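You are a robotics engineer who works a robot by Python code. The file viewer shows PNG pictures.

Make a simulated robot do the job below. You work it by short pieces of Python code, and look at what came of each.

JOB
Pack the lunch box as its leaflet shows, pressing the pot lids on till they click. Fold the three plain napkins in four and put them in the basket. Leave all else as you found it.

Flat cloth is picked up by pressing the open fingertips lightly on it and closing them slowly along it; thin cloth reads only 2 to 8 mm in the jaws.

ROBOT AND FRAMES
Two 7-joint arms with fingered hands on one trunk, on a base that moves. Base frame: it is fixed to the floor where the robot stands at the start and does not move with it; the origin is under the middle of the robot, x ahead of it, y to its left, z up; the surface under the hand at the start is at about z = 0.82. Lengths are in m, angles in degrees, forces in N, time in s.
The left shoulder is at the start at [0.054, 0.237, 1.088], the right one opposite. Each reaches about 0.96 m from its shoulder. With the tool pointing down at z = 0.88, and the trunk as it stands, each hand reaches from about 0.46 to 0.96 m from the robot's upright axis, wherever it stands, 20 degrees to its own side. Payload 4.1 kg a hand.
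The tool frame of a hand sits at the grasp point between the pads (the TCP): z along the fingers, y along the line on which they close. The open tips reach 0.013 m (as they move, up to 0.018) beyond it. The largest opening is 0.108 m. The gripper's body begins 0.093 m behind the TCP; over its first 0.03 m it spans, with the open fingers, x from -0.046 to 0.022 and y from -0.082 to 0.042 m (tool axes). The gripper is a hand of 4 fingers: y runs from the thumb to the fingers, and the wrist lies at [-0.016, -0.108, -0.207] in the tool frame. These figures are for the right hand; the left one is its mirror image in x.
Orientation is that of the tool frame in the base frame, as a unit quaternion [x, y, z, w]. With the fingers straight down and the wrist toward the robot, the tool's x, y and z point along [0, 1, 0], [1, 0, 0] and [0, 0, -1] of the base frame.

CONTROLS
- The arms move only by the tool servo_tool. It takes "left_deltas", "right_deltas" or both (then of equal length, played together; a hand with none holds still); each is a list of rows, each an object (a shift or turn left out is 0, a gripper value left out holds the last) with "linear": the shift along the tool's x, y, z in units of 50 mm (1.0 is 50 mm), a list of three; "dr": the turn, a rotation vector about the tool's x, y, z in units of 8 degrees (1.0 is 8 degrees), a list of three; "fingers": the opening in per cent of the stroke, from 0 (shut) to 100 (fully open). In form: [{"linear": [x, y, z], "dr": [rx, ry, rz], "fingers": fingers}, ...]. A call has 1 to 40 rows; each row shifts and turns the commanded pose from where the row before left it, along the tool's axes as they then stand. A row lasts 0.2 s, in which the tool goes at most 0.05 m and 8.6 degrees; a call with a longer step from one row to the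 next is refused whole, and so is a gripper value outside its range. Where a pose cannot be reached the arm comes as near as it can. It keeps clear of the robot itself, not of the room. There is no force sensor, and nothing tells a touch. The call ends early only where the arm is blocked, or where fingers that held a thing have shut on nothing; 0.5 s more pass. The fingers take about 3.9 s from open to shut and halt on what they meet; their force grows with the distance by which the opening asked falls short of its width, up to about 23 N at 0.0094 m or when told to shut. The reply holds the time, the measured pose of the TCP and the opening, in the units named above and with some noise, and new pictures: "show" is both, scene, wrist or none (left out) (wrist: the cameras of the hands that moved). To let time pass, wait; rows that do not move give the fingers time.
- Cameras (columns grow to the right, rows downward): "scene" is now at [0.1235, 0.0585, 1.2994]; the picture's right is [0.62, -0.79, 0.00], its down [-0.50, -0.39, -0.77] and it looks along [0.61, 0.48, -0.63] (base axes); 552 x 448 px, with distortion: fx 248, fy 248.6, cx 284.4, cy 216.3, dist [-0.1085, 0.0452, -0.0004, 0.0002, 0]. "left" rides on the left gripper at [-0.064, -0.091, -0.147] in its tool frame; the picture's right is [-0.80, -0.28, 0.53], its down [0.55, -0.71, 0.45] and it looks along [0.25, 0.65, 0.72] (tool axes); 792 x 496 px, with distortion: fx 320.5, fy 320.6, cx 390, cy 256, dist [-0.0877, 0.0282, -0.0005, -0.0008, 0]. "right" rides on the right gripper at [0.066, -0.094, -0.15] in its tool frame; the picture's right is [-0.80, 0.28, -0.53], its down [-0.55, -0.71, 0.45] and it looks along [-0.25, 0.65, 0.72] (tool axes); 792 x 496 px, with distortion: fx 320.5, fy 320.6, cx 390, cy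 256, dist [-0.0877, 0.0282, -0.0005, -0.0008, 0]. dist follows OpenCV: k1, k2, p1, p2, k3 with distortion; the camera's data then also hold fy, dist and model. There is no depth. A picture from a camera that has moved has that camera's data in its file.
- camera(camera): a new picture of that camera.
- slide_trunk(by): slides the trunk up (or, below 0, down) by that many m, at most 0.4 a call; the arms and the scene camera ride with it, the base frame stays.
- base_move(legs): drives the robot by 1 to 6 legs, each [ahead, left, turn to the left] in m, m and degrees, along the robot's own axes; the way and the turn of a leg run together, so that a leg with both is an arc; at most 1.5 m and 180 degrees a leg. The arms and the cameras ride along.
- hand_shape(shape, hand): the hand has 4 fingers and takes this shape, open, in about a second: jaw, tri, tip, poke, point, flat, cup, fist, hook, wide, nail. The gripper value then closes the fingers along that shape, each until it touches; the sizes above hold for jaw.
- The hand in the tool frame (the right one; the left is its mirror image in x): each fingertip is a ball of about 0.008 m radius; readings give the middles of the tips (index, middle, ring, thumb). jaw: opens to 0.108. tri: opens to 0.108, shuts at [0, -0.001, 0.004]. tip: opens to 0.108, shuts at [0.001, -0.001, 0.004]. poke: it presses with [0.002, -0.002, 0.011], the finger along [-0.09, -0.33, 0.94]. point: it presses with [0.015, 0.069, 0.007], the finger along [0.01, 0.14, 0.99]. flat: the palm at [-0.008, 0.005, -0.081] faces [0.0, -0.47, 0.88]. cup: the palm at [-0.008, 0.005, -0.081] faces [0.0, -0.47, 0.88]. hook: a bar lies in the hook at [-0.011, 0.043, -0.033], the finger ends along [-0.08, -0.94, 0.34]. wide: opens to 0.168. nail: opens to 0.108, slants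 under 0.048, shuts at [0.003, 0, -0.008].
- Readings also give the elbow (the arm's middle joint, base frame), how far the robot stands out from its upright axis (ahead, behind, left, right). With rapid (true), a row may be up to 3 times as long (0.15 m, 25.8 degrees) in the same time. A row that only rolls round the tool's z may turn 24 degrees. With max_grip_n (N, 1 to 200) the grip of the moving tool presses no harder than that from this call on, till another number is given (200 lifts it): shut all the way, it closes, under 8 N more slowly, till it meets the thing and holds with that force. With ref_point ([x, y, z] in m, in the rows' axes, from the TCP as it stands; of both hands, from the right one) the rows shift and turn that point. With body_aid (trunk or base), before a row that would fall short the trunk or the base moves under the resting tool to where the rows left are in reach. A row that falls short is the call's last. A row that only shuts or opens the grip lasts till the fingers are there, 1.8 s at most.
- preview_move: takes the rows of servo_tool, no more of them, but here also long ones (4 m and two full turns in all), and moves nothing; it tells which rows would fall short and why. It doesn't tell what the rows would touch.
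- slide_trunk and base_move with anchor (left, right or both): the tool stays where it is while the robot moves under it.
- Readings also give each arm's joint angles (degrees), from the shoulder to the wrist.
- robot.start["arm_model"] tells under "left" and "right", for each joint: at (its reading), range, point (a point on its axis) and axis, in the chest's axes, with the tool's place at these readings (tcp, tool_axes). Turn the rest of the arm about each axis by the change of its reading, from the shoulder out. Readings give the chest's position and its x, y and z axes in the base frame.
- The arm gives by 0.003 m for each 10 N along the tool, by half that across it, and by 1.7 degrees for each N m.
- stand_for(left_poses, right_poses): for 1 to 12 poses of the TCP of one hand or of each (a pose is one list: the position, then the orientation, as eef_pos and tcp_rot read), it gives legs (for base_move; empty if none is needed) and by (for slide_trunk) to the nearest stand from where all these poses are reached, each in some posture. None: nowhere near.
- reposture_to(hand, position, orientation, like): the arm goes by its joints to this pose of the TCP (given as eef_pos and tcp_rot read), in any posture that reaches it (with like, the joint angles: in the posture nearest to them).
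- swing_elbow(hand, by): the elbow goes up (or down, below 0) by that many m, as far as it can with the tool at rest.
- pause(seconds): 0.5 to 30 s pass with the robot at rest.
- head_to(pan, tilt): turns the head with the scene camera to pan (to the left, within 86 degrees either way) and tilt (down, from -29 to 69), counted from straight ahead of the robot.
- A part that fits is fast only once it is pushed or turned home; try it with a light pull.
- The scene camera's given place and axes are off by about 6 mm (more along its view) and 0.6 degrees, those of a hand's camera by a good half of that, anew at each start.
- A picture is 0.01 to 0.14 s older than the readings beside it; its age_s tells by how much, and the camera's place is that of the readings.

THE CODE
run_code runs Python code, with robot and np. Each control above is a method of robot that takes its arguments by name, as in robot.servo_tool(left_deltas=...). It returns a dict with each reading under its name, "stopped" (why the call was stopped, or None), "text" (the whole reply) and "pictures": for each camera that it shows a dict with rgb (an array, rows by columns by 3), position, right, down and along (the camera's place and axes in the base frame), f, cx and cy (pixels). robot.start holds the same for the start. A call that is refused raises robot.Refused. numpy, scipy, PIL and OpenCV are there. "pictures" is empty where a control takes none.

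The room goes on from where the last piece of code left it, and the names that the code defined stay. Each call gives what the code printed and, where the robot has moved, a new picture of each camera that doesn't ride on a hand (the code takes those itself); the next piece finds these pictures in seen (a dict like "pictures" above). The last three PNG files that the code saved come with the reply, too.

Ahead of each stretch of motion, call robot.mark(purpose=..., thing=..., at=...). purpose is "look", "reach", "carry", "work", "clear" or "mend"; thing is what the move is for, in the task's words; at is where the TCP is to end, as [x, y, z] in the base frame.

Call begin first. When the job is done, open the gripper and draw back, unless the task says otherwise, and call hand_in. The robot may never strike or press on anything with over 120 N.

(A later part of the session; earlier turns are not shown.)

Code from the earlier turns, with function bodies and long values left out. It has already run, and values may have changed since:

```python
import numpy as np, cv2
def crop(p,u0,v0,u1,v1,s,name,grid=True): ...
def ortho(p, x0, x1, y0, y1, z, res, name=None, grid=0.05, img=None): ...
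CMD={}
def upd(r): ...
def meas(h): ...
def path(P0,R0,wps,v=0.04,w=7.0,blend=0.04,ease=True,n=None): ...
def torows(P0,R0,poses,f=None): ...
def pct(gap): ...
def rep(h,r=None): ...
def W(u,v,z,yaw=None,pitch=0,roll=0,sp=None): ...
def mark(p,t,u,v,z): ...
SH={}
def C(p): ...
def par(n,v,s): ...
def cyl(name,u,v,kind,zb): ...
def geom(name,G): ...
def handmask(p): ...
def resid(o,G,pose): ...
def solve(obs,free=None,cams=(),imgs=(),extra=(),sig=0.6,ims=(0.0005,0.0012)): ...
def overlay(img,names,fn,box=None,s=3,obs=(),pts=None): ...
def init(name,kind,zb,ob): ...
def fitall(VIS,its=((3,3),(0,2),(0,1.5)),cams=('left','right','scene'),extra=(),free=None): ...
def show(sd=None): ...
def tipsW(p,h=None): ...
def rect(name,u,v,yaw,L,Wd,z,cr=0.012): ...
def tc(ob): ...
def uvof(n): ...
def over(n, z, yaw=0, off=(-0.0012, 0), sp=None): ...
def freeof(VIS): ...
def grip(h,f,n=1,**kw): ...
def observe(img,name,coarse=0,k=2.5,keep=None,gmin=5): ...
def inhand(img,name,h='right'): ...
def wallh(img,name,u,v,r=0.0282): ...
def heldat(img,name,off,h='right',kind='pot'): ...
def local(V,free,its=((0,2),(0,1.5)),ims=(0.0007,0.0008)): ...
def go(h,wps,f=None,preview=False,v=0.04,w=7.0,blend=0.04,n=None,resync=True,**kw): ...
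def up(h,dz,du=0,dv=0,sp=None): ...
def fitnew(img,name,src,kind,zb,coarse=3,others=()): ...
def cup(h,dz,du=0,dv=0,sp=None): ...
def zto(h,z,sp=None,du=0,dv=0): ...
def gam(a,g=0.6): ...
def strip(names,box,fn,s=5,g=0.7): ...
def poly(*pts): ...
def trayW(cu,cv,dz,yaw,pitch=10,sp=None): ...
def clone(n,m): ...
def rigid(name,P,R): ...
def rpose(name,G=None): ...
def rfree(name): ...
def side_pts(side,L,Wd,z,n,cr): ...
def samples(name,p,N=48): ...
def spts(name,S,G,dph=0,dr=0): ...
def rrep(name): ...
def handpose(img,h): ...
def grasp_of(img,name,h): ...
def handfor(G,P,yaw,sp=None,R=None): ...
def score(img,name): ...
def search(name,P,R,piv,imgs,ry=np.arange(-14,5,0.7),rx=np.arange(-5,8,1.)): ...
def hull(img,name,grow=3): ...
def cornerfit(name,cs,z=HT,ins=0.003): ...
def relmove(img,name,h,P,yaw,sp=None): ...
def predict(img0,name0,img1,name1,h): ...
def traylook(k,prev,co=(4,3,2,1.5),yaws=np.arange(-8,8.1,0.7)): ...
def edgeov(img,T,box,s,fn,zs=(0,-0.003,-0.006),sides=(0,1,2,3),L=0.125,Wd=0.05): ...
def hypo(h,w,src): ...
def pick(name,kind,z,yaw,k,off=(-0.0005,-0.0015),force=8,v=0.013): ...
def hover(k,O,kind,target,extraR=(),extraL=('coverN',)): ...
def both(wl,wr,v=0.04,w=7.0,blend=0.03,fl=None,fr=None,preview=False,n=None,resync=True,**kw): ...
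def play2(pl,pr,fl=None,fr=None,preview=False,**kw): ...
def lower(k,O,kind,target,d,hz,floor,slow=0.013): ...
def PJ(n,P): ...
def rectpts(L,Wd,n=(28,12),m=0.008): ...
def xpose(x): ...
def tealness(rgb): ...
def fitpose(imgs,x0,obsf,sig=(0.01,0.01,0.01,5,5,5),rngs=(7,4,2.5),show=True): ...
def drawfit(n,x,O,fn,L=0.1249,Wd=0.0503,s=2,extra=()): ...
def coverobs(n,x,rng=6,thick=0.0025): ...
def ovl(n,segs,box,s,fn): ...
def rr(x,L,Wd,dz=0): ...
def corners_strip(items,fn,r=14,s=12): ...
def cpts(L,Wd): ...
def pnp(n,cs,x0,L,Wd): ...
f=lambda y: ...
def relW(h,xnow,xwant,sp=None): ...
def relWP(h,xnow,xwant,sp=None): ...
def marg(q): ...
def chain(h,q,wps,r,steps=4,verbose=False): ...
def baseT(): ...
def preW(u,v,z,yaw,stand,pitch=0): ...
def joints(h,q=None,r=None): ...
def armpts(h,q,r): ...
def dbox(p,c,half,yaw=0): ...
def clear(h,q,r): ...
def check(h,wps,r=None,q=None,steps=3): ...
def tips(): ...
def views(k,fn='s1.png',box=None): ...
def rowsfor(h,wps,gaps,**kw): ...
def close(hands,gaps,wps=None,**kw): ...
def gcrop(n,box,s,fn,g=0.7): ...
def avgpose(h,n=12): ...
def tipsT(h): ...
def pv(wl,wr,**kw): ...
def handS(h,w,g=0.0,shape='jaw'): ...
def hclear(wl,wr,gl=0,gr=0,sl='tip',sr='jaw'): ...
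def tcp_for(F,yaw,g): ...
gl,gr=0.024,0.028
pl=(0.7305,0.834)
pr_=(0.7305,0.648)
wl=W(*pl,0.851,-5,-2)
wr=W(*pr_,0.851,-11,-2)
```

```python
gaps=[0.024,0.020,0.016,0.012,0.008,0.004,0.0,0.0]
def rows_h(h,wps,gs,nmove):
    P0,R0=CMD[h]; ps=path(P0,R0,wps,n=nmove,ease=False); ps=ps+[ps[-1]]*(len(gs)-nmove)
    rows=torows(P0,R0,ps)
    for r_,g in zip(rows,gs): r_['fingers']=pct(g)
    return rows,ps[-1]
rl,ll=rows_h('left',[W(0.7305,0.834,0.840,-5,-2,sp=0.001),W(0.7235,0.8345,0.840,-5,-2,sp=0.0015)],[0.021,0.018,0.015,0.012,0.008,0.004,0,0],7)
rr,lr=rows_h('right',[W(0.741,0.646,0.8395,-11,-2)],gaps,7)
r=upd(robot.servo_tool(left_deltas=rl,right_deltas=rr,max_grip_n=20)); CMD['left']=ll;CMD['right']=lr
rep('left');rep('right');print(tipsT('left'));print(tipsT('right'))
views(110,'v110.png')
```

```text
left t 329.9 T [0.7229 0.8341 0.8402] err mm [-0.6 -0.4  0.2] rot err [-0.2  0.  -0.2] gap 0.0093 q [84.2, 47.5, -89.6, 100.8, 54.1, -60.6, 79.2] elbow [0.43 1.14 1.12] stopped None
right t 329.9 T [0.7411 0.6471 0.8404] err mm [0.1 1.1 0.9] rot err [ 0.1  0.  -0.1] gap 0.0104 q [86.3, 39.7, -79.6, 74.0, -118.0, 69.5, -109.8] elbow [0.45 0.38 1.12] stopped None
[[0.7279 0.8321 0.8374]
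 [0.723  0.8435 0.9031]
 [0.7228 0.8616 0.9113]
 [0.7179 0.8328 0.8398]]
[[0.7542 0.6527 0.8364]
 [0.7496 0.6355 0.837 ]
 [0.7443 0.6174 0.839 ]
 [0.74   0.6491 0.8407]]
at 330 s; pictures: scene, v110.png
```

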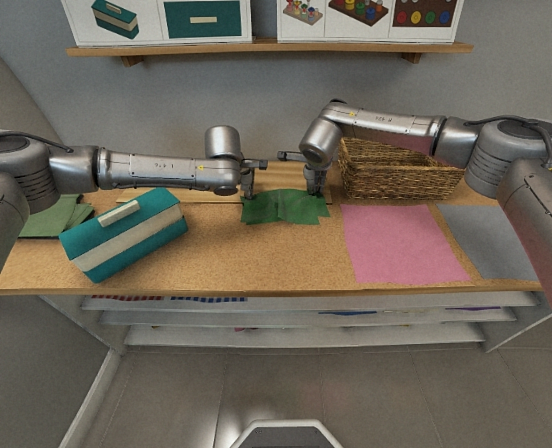

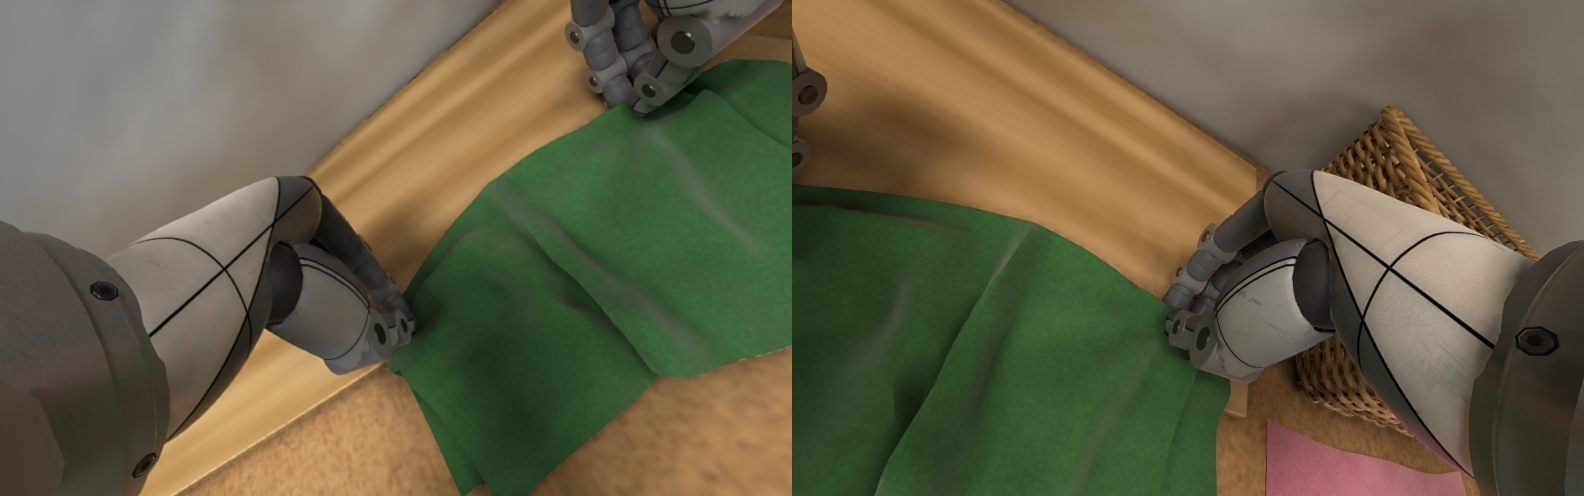

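```python
mark('mend','green napkin',0.68,0.74,0.98)
wl=[W(0.722,0.838,0.87,-2,-1,sp=0.015),W(0.685,0.843,0.985,0,0)]
wr=[W(0.735,0.643,0.87,-5,-1,sp=0.015),W(0.685,0.639,0.985,0,0)]
assert hclear(wl[0],wr[0])[0]>0.005, hclear(wl[0],wr[0])
both(wl,wr,v=0.03)
views(111,'v111.png')
crop(SH['s111'],180,100,380,280,5,'c1.png')
```

```text
left t 331.6 T [0.7065 0.8401 0.922 ] err mm [ 21.5  -2.9 -63. ] rot err [ 0.2  0.7 -1.1] gap 0.0 q [90.8, 51.8, -86.8, 107.1, 59.6, -68.4, 82.3] elbow [0.41 1.15 1.17] stopped stopped in row 6 (left hand): the held thing left the tool; the commanded pose is now the measured one
right t 331.6 T [0.7123 0.641  0.9215] err mm [ 27.3   2.  -63.5] rot err [ 0.1  0.2 -2.7] gap 0.0069 q [91.0, 47.5, -76.9, 84.0, -113.0, 70.9, -116.4] elbow [0.43 0.35 1.16] stopped stopped in row 6 (left hand): the held thing left the tool; the commanded pose is now the measured one
time_s: 331.6
left_eef_pos: [0.5615, 0.9432, 0.922]
left_tcp_rot: [0.655, 0.756, -0.003, -0.006]
left_finger_gap: 0.0
left_shape: tip
left_fingertips: [[-0.0038, 0.0055, 0.0045], [0.0084, -0.0039, -0.0554], [0.0265, -0.0079, -0.0638], [-0.0014, -0.0065, 0.0033]]
left_joint angles: [90.8, 51.8, -86.8, 107.1, 59.6, -68.4, 82.3]
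left_elbow: [0.222, 1.198, 1.166]
right_eef_pos: [0.5993, 0.7477, 0.9215]
right_tcp_rot: [0.665, 0.747, -0.001, -0.002]
right_finger_gap: 0.0069
right_shape: jaw
right_fingertips: [[0.0088, 0.0107, 0.0042], [-0.0098, 0.0107, 0.0034], [-0.0285, 0.0061, 0.0012], [0.0032, -0.0019, 0.0001]]
right_joint angles: [91.0, 47.5, -76.9, 84.0, -113.0, 70.9, -116.4]
right_elbow: [0.368, 0.41, 1.165]
left joints allow a turn about the tool's z of: [140.0, -50.0]
right joints allow a turn about the tool's z of: [110.0, -40.0]
trunk travel left (down, up): [-0.589, 0.351]
robot x, y, heading: [-0.129, 0.7193, 9.6]
stands out: [0.78, 0.29, 0.49, 0.46]
chest position: [-0.1219, 0.7205, 1.0819]
chest axes: [[0.9861, 0.1662, -0.0056], [-0.1662, 0.9861, -0.0001], [0.0055, 0.001, 1.0]]
head pan, tilt: [0.0, 42.1]
stopped in row 6 (left hand): the held thing left the tool; the commanded pose is now the measured one
Traceback (most recent call last):
  File "code165", line 5, in <module>
    both(wl,wr,v=0.03)
    ~~~~^^^^^^^^^^^^^^
  File "code71", line 6, in both
    return play2(pl,pr,fl,fr,preview,**kw)
  File "code71", line 13, in play2
    if r['stopped']: print(r['text']);sync();raise RuntimeError('stopped')
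                                             ^^^^^^^^^^^^^^^^^^^^^^^^^^^^^
RuntimeError: stopped
at 332 s; pictures: scene
```

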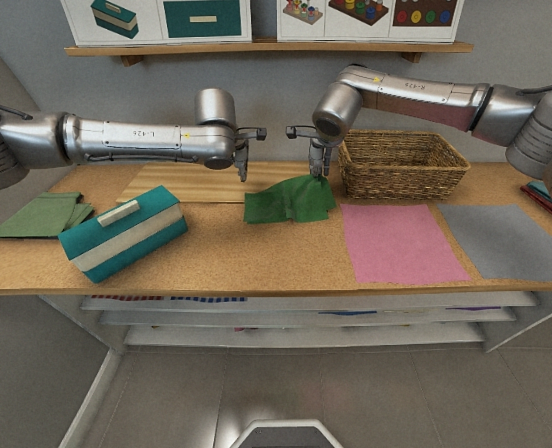

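```python
views(111,'v111.png')
crop(SH['s111'],200,120,380,260,6,'c1.png')
ortho(C('a111'),0.55,0.85,0.55,0.92,0.824,0.0004,'oa.png',0.05)
```

```text
at 332 s; pictures: v111.png, c1.png, oa.png
```

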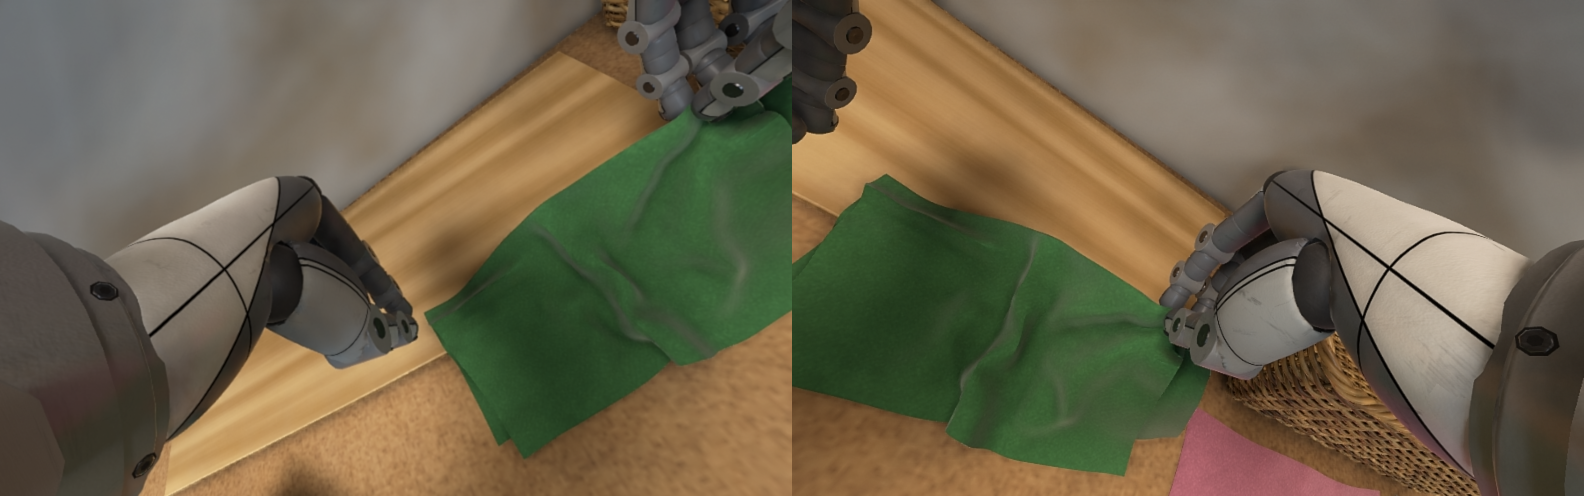

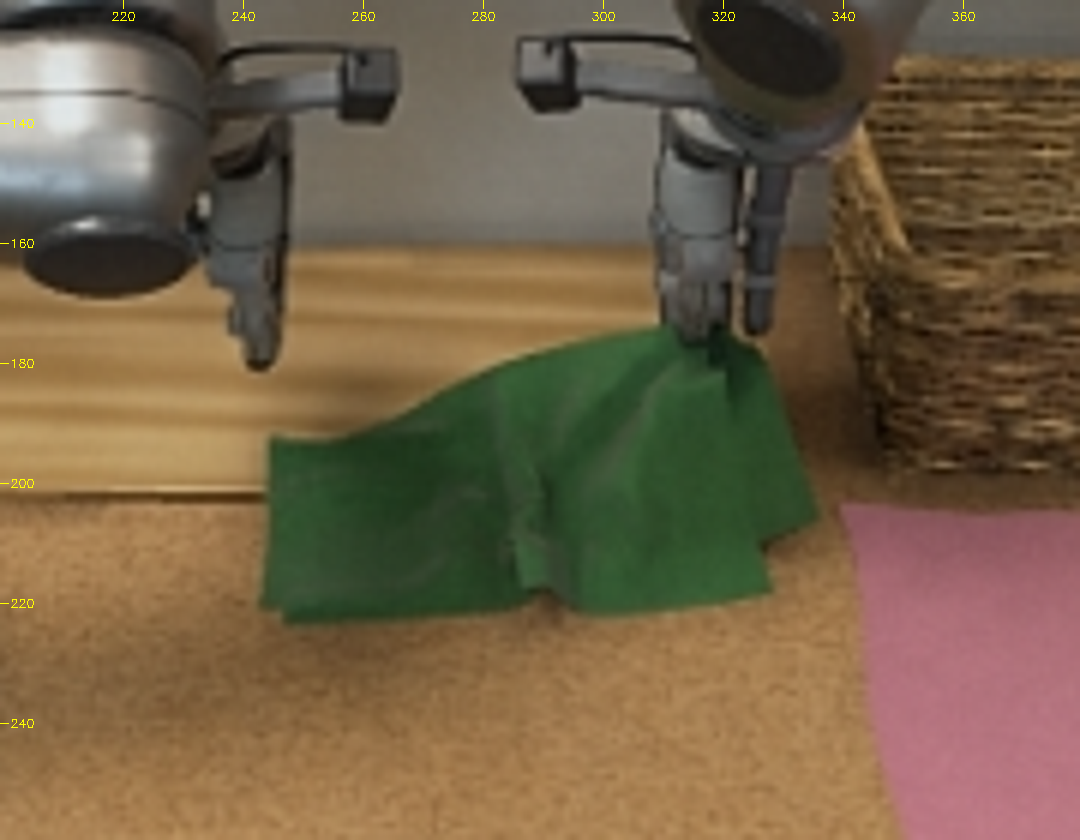

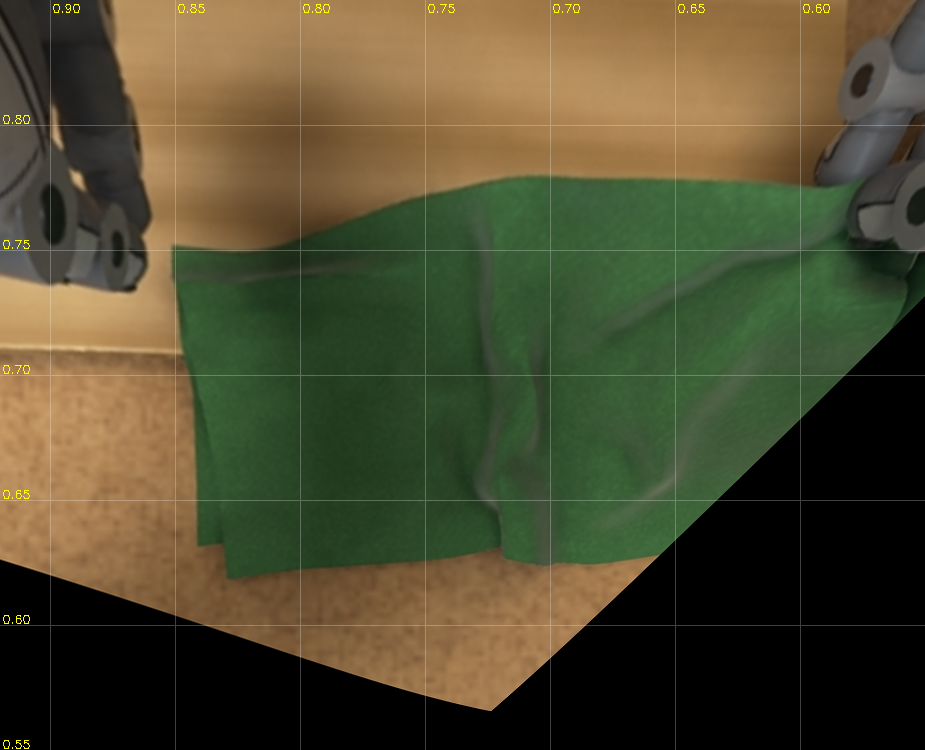

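```python
print(tc([('s111',335.5,206),('b111',389,437)]), tc([('s111',328,218),('b111',334,475)]))
mark('mend','green napkin',0.734,0.824,0.839)
r=upd(robot.hand_shape(shape='jaw',hand='left'))
wl=W(0.734,0.824,0.853,3,-2.5)
wr=(meas('right')[0],meas('right')[1],None)
hc=hclear(wl,wr,0.028,0,'jaw','jaw');print(hc);assert hc[0]>0.008
close(['left'],[0.028])
go('left',[wl],v=0.03,f=pct(0.028))
print(tipsT('left'))
views(112,'v112.png')
```

```text
[0.6721 0.5786 0.8359] [array([ 0.9, -0.6]), array([-4.2, -0.1])]
[0.6388 0.6037 0.8191] [array([ 0.6, -0.3]), array([-2.7, -0.4])]
[0.67213765 0.57857905 0.83587388] [0.63880184 0.60371774 0.81911085]
(0.034, 0, 0)
left t 335.5 T [0.706  0.8402 0.9224] err mm [-0.6  0.1  0.4] rot err [0. 0. 0.] gap 0.0281 q [90.9, 51.8, -86.8, 107.2, 59.6, -68.4, 82.3] elbow [0.41 1.15 1.17] stopped None
left t 336.9 T [0.734  0.8237 0.8533] err mm [-0.  -0.3  0.3] rot err [ 0.1  0.1 -0.1] gap 0.0281 q [85.8, 44.2, -88.2, 97.5, 56.1, -67.0, 84.6] elbow [0.43 1.11 1.12] stopped None
[[0.7565 0.8151 0.8484]
 [0.7558 0.8353 0.8484]
 [0.7549 0.8517 0.8522]
 [0.7117 0.8236 0.8509]]
at 337 s; pictures: scene, v112.png
```

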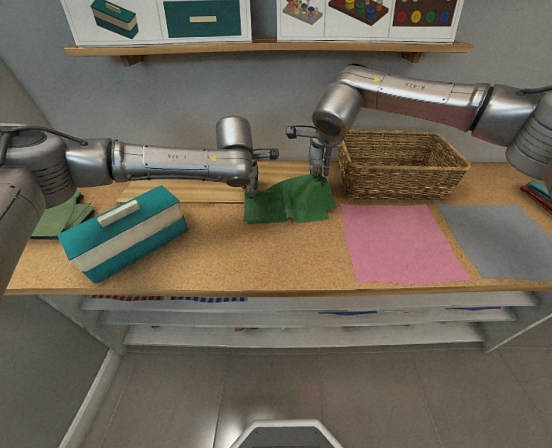

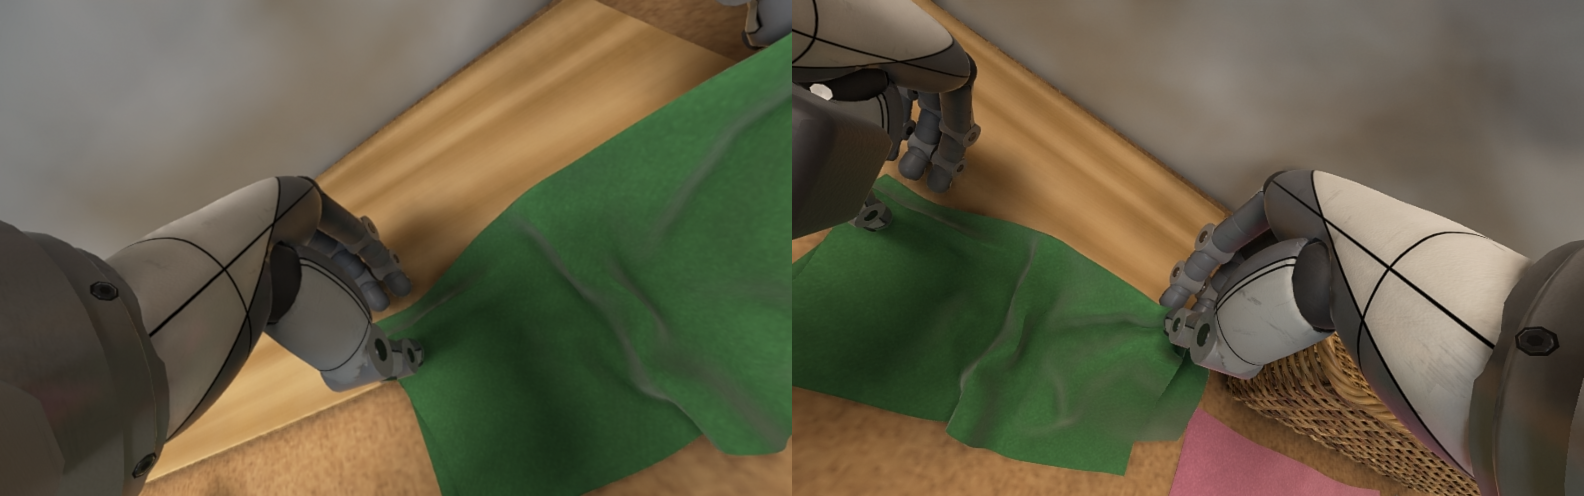

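```python
go('left',[W(0.734,0.824,0.839,3,-2.5)],v=0.005)
print(tipsT('left'))
rl,ll=rows_h('left',[W(0.725,0.8235,0.838,3,-3)],[0.024,0.020,0.016,0.012,0.008,0.004,0,0],7)
r=upd(robot.servo_tool(left_deltas=rl)); CMD['left']=ll; rep('left'); t=tipsT('left'); print(t, np.linalg.norm(t[:2]-t[3],axis=1))
views(113,'v113.png')
crop(SH['a113'],330,250,490,400,5,'c1.png');crop(SH['b113'],20,130,180,280,5,'c2.png')
```

```text
left t 338.3 T [0.7346 0.8235 0.8419] err mm [ 0.6 -0.5  2.9] rot err [-0.1 -0.5  0.2] gap 0.0282 q [85.5, 43.9, -89.7, 97.4, 54.7, -65.7, 86.3] elbow [0.44 1.11 1.12] stopped None
[[0.7559 0.8167 0.8372]
 [0.7552 0.835  0.8367]
 [0.7554 0.8516 0.8409]
 [0.7124 0.8233 0.8393]]
left t 340.5 T [0.7261 0.8243 0.8412] err mm [1.1 0.8 3.2] rot err [-0.1 -0.6  0.2] gap 0.0072 q [85.3, 44.6, -89.5, 99.1, 54.5, -66.5, 87.0] elbow [0.43 1.12 1.12] stopped None
[[0.7375 0.8161 0.8366]
 [0.7341 0.834  0.8372]
 [0.7317 0.8517 0.8406]
 [0.7246 0.8218 0.8413]] [0.01486573 0.01599687]
at 341 s; pictures: scene, v113.png, c1.png, c2.png
```

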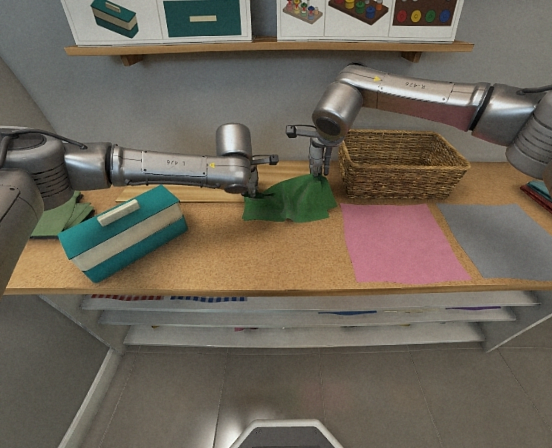

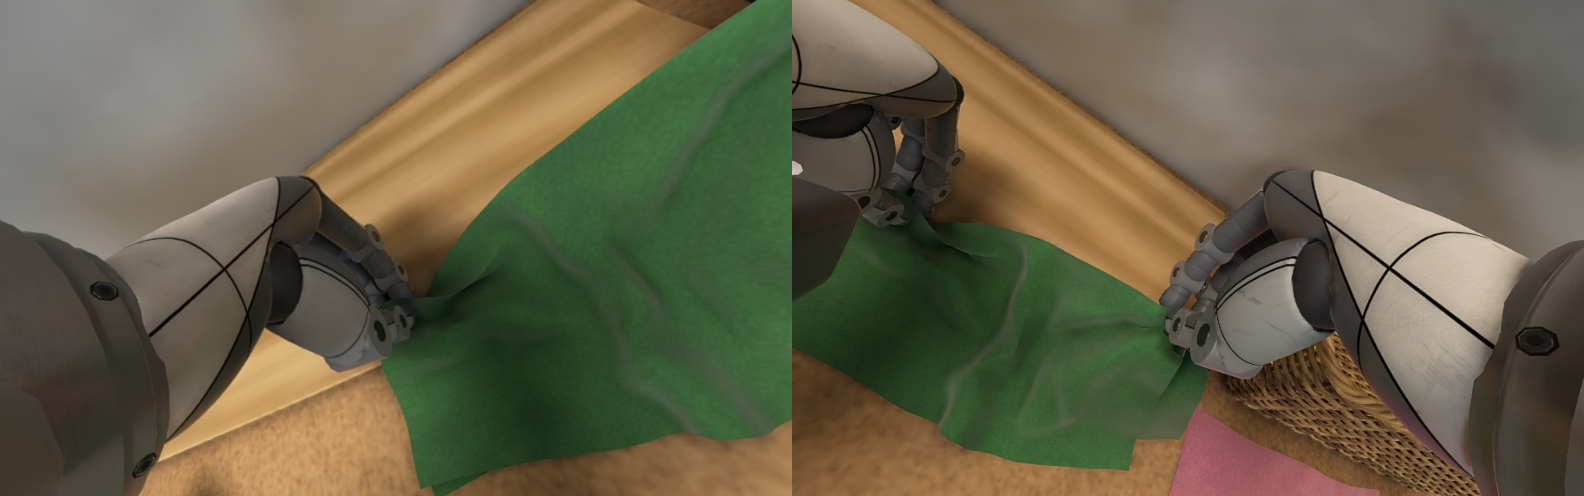

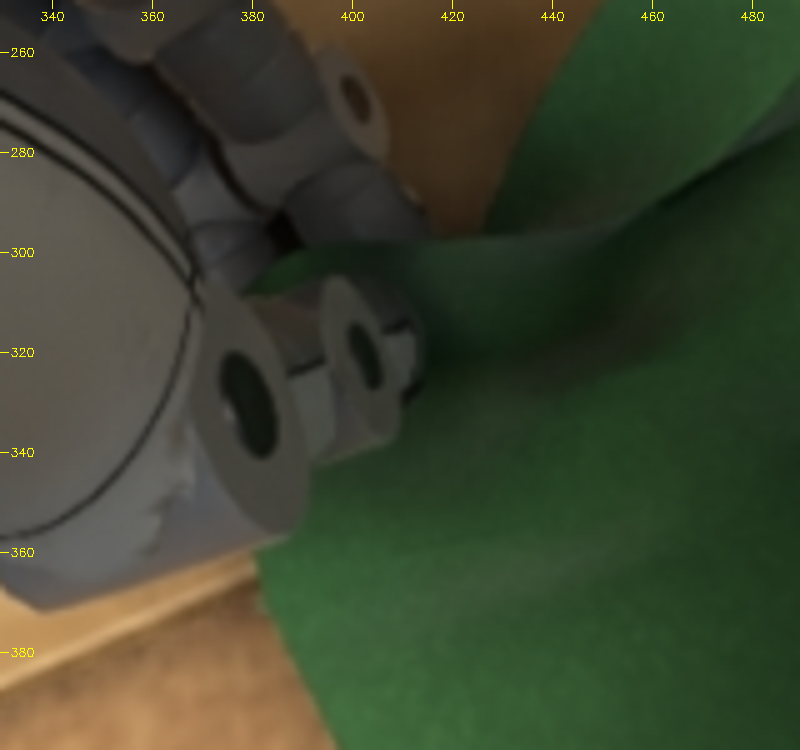

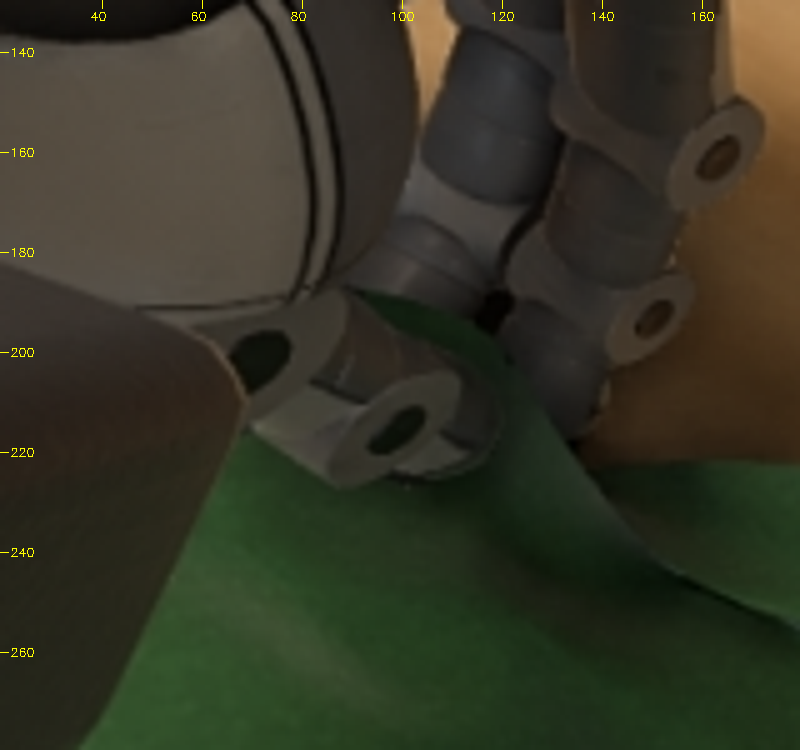

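```python
mark('mend','green napkin',0.68,0.73,0.985)
wl=[W(0.722,0.827,0.87,2,-1,sp=0.015),W(0.705,0.835,0.935,0,0),W(0.685,0.836,0.985,0,0)]
wr=[W(0.711,0.641,0.926,-2,0,sp=0.002),W(0.704,0.639,0.945,0,0,sp=0.01),W(0.685,0.637,0.985,0,0)]
for a,b in zip(wl,wr): assert hclear(a,b,0,0,'jaw','jaw')[0]>0.008
both(wl,wr,v=0.03)
views(114,'v114.png')
crop(SH['s114'],200,100,380,240,6,'c1.png')
```

```text
left t 343.2 T [0.6848 0.8351 0.982 ] err mm [-0.2 -0.9 -3. ] rot err [0.1 0.5 0.1] gap 0.0044 q [96.1, 54.1, -84.1, 110.9, 65.3, -73.4, 83.2] elbow [0.4  1.15 1.2 ] stopped None
right t 343.2 T [0.6848 0.6375 0.9854] err mm [-0.2  0.5  0.4] rot err [0.2 0.  0.1] gap 0.0064 q [95.1, 51.8, -74.4, 88.7, -108.2, 74.5, -119.2] elbow [0.41 0.33 1.2 ] stopped None
at 344 s; pictures: scene, v114.png, c1.png
```

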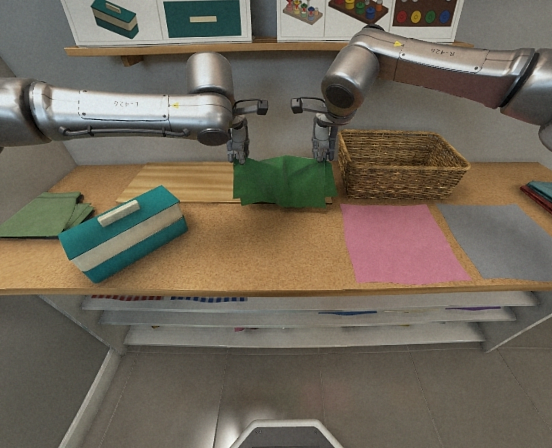

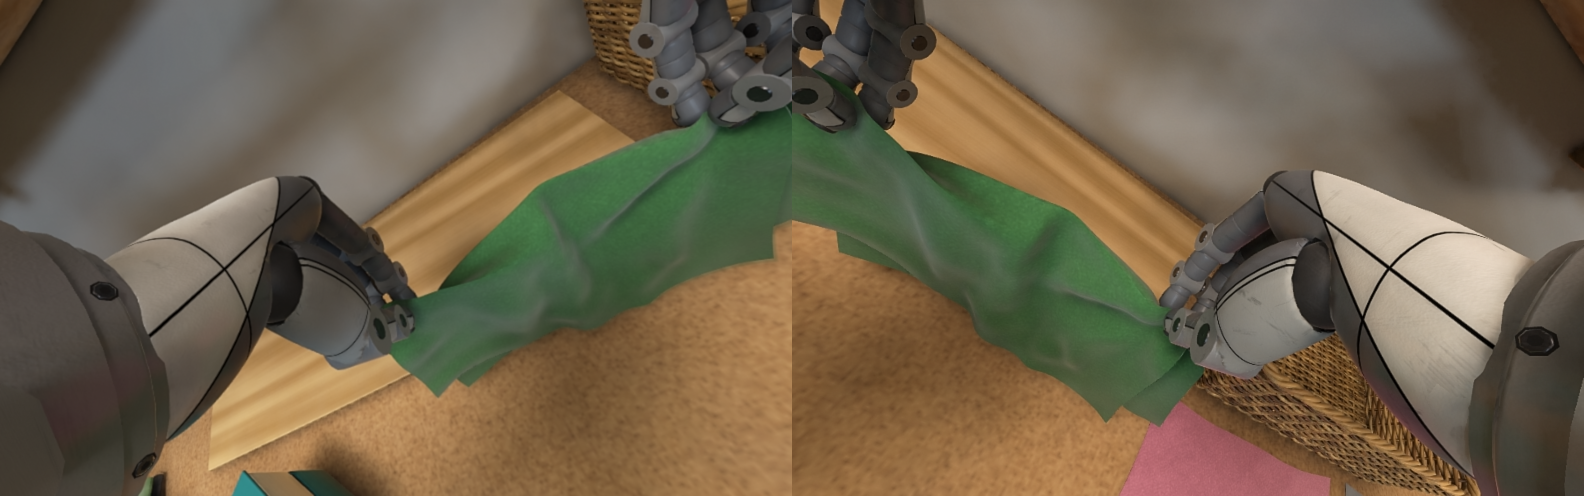

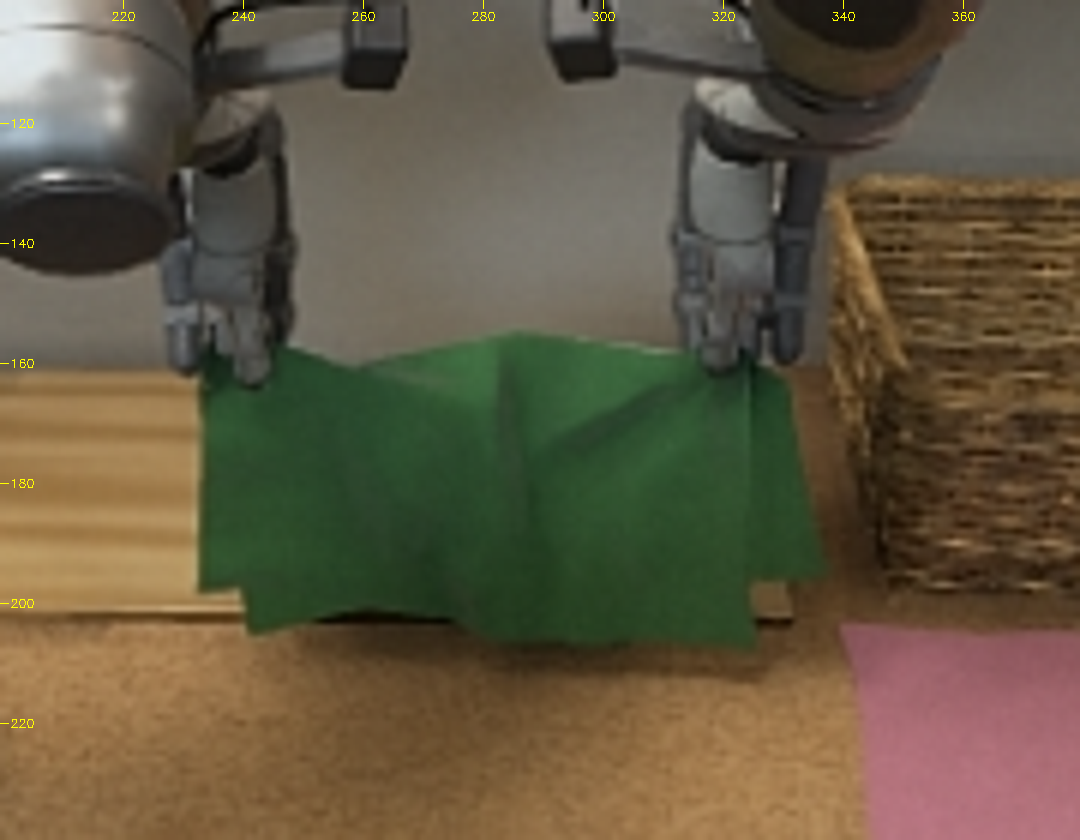

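```python
for nm,l in dict(L1=[('s114',232.8,198),('a114',439,398)],L2=[('s114',241,205.3),('a114',469,388),('b114',46,251)],R1=[('s114',325.5,207.5),('b114',315,421),('a114',773,258)],R2=[('s114',337,196),('b114',369,426)],peak=[('s114',285,155),('a114',541,183),('b114',277,208)],mid=[('s114',284,206),('a114',590,330),('b114',190,335)]).items():
    print(nm,end=' ');tc(l)
print(tipsT('left'));print(tipsT('right'))
```

```text
L1 [0.6605 0.8668 0.8741] [array([0.2, 0.1]), array([-0.6,  0.2])]
L2 [0.6656 0.8486 0.8439] [array([0.2, 0. ]), array([-1.4, -0.7]), array([-1. ,  1.4])]
R1 [0.6459 0.6141 0.8506] [array([ 0.2, -0.1]), array([-1.7,  1.3]), array([-1.8, -1.8])]
R2 [0.6535 0.5844 0.8854] [array([ 0.8, -0.4]), array([-3. , -0.6])]
peak [0.7118 0.7235 0.9756] [array([ 0.5, -0.4]), array([-3.3,  0.7]), array([-1. ,  2.8])]
mid [0.6624 0.7326 0.8423] [array([-1.5,  0.2]), array([ 2.6, -3.8]), array([0.2, 2.1])]
[[0.6959 0.8264 0.9777]
 [0.6942 0.8449 0.9788]
 [0.6902 0.8624 0.981 ]
 [0.6819 0.8327 0.9819]]
[[0.6955 0.6463 0.9812]
 [0.6941 0.6277 0.9826]
 [0.691  0.609  0.9841]
 [0.6829 0.6407 0.9853]]
at 344 s; pictures: none, as the robot has not moved
```

```python
gcrop('a114',(370,280,620,420),4,'c1.png',0.6)
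gcrop('b114',(0,150,420,440),3,'c2.png',0.6)
gcrop('a113',(370,400,620,496),4,'c3.png',0.6)
```

```text
at 344 s; pictures: c1.png, c2.png, c3.png
```

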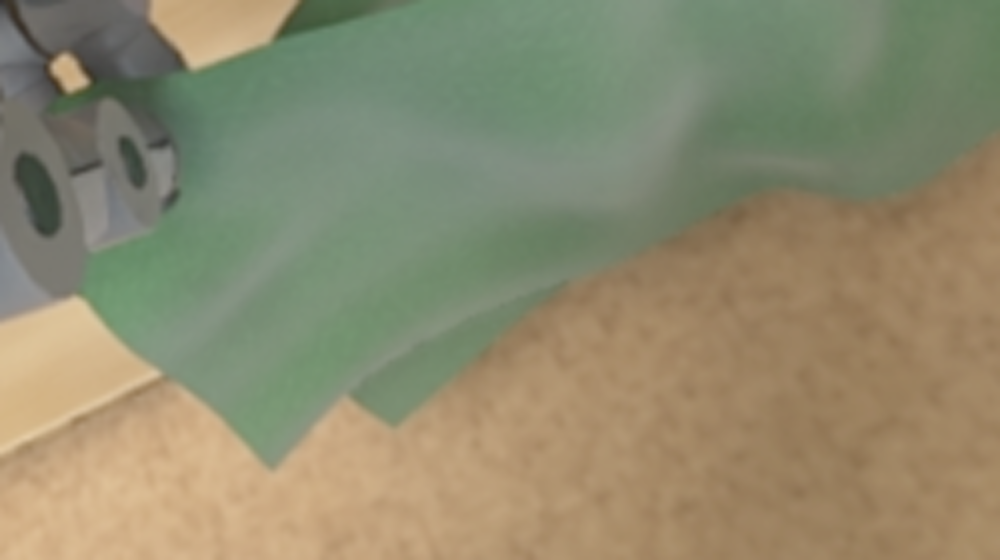

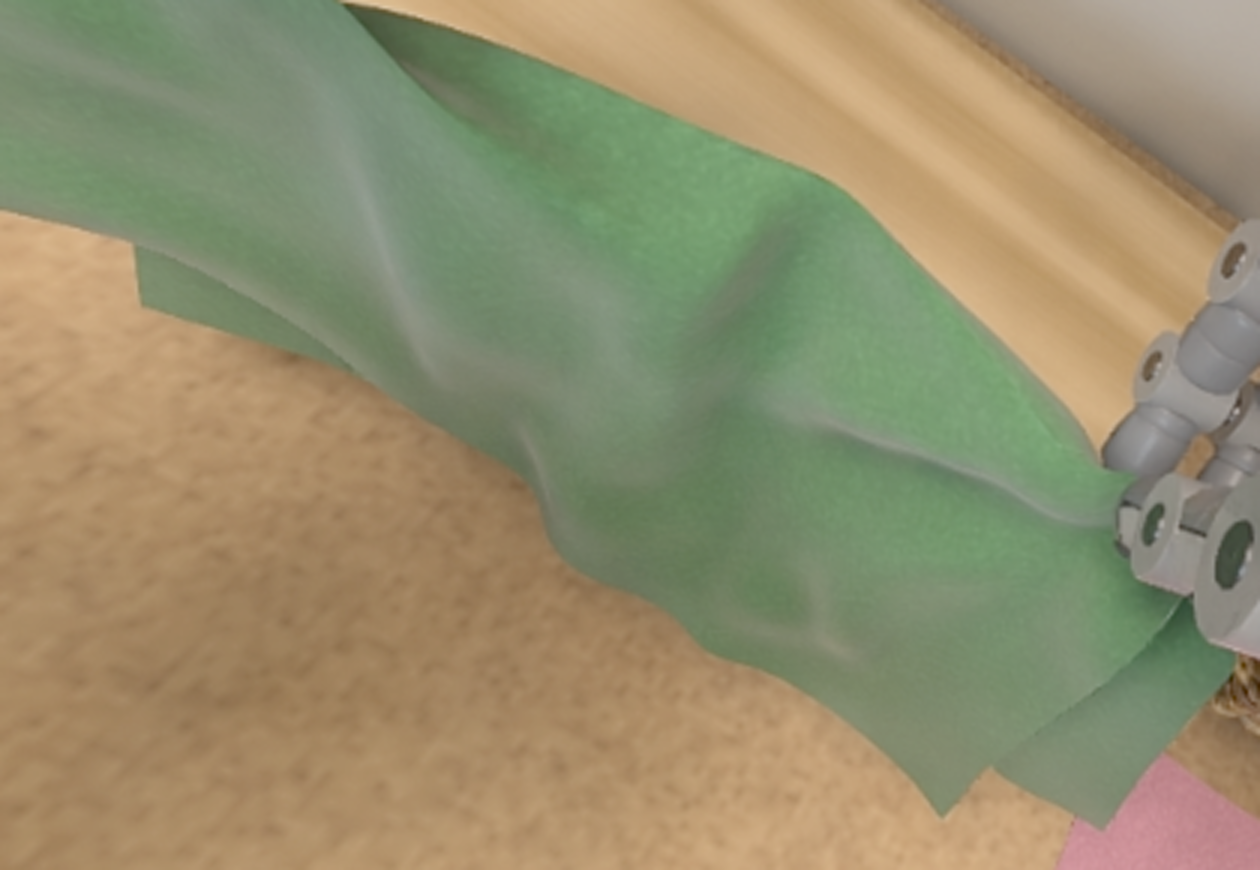

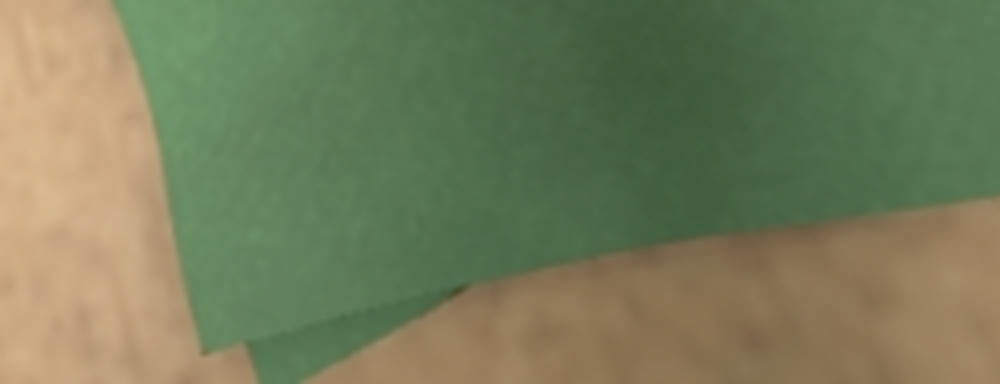

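```python
for ue in (0.52,0.51,0.50):
    wl=[W(0.745,0.839,0.982,0,0),W(ue+0.04,0.84,0.858,0,0),W(ue,0.84,0.843,0,0)]
    wr=[W(0.745,0.634,0.982,0,0),W(ue+0.04,0.633,0.858,0,0),W(ue,0.633,0.843,0,0)]
    print(ue); both(wl,wr,v=0.03,preview=True)
check('left',wl);check('right',wr)
```

```text
0.52
['every row is in reach', 'left fingertips at the last pose, as now bent (base frame): [[0.39, 0.906, 0.838], [0.385, 0.924, 0.839], [0.379, 0.941, 0.842], [0.375, 0.911, 0.842]]']
0.51
['every row is in reach', 'left fingertips at the last pose, as now bent (base frame): [[0.381, 0.905, 0.838], [0.376, 0.923, 0.839], [0.369, 0.939, 0.842], [0.366, 0.909, 0.842]]']
0.5
['every row is in reach', 'left fingertips at the last pose, as now bent (base frame): [[0.371, 0.903, 0.839], [0.366, 0.922, 0.84], [0.359, 0.938, 0.843], [0.356, 0.908, 0.843]]']
left [0.745 0.839 0.982] marg 46 err 0.0 elbow [0.42 1.12 1.19] {}
left [0.54  0.84  0.858] marg 6 err 0.0 elbow [0.39 1.19 1.13] {}
left [0.5   0.84  0.843] marg 0 err 0.0 elbow [0.39 1.19 1.1 ] {}
right [0.745 0.634 0.982] marg 43 err 0.0 elbow [0.43 0.35 1.18] {}
right [0.54  0.633 0.858] marg 24 err 0.0 elbow [0.41 0.29 1.14] {}
right [0.5   0.633 0.843] marg 17 err 0.0 elbow [0.41 0.3  1.13] {}
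at 344 s; pictures: scene
```

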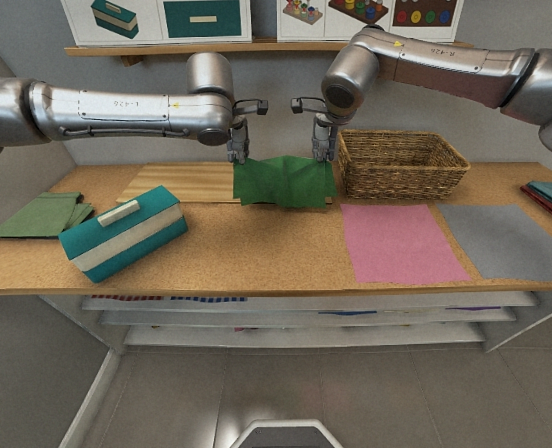

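```python
wl=[W(0.75,0.845,0.982,0,0),W(0.575,0.851,0.860,0,-4),W(0.53,0.851,0.844,0,-6,sp=0.02)]
wr=[W(0.75,0.641,0.982,0,0),W(0.575,0.644,0.860,0,-4),W(0.53,0.644,0.844,0,-6,sp=0.02)]
check('left',wl)
mark('mend','green napkin',0.53,0.745,0.844)
both(wl,wr,v=0.028)
views(115,'v115.png')
ortho(C('s115'),0.42,0.80,0.5,0.95,0.82,0.0005,'o1.png',0.05)
```

```text
left [0.75  0.845 0.982] marg 47 err 0.0 elbow [0.42 1.12 1.19] {}
left [0.575 0.851 0.86 ] marg 14 err 0.0 elbow [0.39 1.19 1.14] {}
left [0.53  0.851 0.844] marg 7 err 0.0 elbow [0.39 1.2  1.13] {}
left t 347.8 T [0.5305 0.8514 0.8437] err mm [ 0.5  0.4 -0.3] rot err [-0.3 -0.  -0.2] gap 0.0044 q [82.9, 59.2, -90.4, 137.2, 49.2, -78.0, 103.1] elbow [0.38 1.2  1.13] stopped None
right t 347.8 T [0.529  0.6443 0.8444] err mm [-1.   0.3  0.4] rot err [-0.3 -0.   0.1] gap 0.0064 q [86.3, 52.6, -79.4, 116.6, -117.7, 78.8, -93.4] elbow [0.41 0.31 1.14] stopped None
at 348 s; pictures: scene, v115.png, o1.png
```

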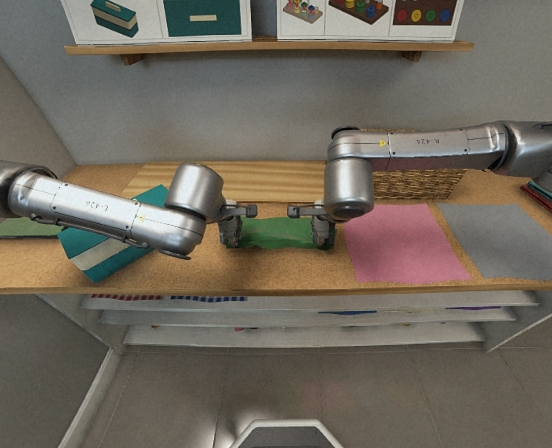

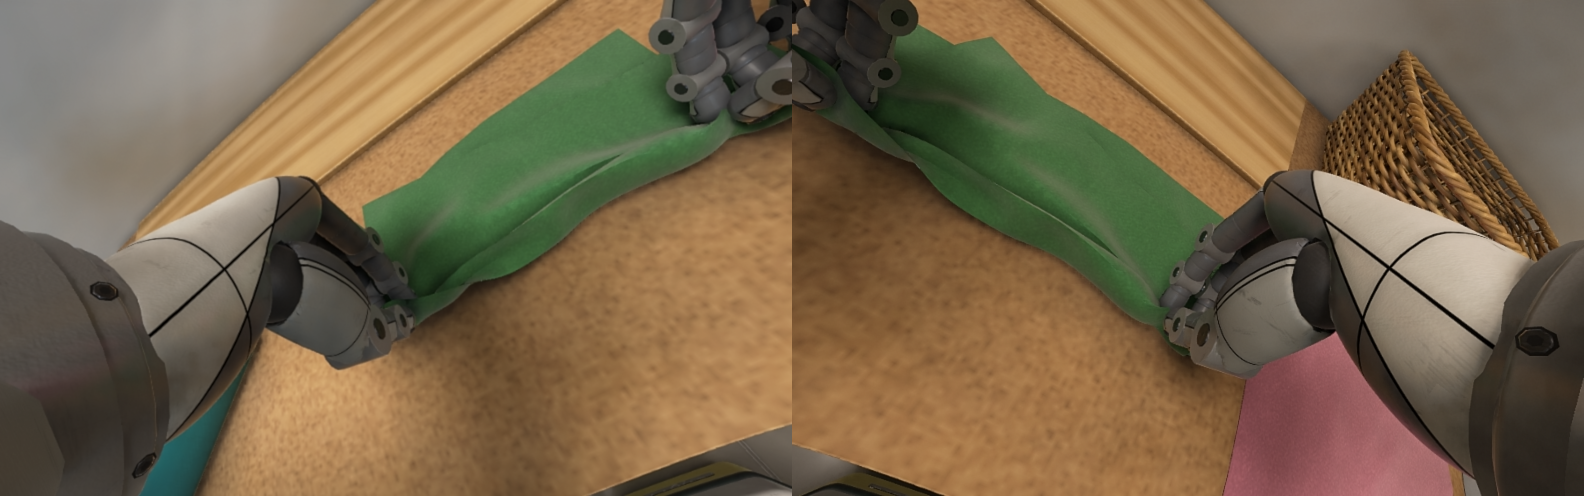

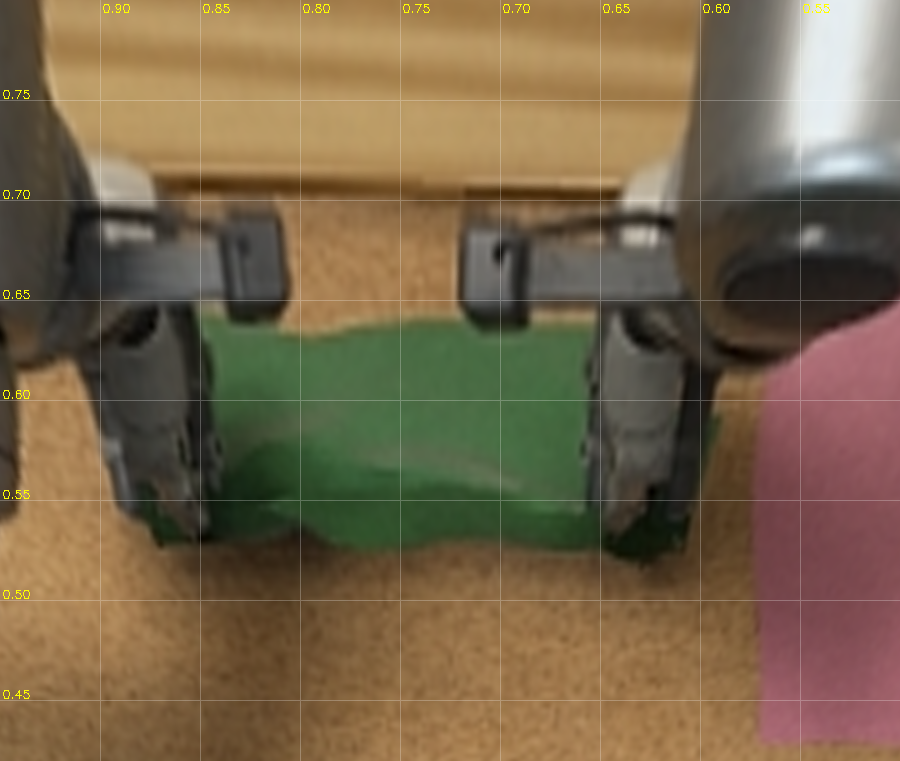

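```python
mark('mend','green napkin',0.60,0.745,0.90)
close(['left','right'],[0.012,0.026],wps={'left':[cup('left',0.002,-0.006)],'right':[cup('right',0.002,-0.006)]})
wl=[W(0.53,0.851,0.88,0,-4),W(0.60,0.848,0.90,0,0)]
wr=[W(0.53,0.644,0.88,0,-4),W(0.60,0.638,0.90,0,0)]
both(wl,wr,v=0.025,fl=pct(0.03),fr=pct(0.03))
views(116,'v116.png')
ortho(C('a116'),0.47,0.72,0.55,0.92,0.821,0.0004,'oa.png',0.05)
ortho(C('b116'),0.47,0.72,0.55,0.92,0.821,0.0004,'ob.png',0.05)
```

```text
left t 348.8 T [0.5244 0.8513 0.8452] err mm [ 0.4  0.3 -0.8] rot err [-0.3 -0.  -0.2] gap 0.0251 q [83.0, 59.4, -90.3, 138.3, 49.2, -78.6, 103.8] elbow [0.38 1.2  1.13] stopped None
right t 348.8 T [0.5235 0.6446 0.8457] err mm [-0.5  0.6 -0.3] rot err [-0.3  0.1 -0. ] gap 0.0261 q [86.4, 52.7, -79.3, 117.5, -117.7, 79.4, -92.7] elbow [0.41 0.31 1.14] stopped None
left t 350.5 T [0.5999 0.8473 0.9005] err mm [-0.1 -0.7  0.5] rot err [ 0.2  0.3 -0.2] gap 0.0294 q [87.5, 58.3, -87.3, 128.7, 51.6, -76.4, 96.8] elbow [0.39 1.19 1.16] stopped None
right t 350.5 T [0.6002 0.6371 0.9008] err mm [ 0.2 -0.9  0.8] rot err [-0.1  0.1  0. ] gap 0.0302 q [89.6, 54.4, -77.1, 108.4, -117.3, 75.9, -101.9] elbow [0.41 0.3  1.17] stopped None
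at 351 s; pictures: scene, v116.png, oa.png, ob.png
```

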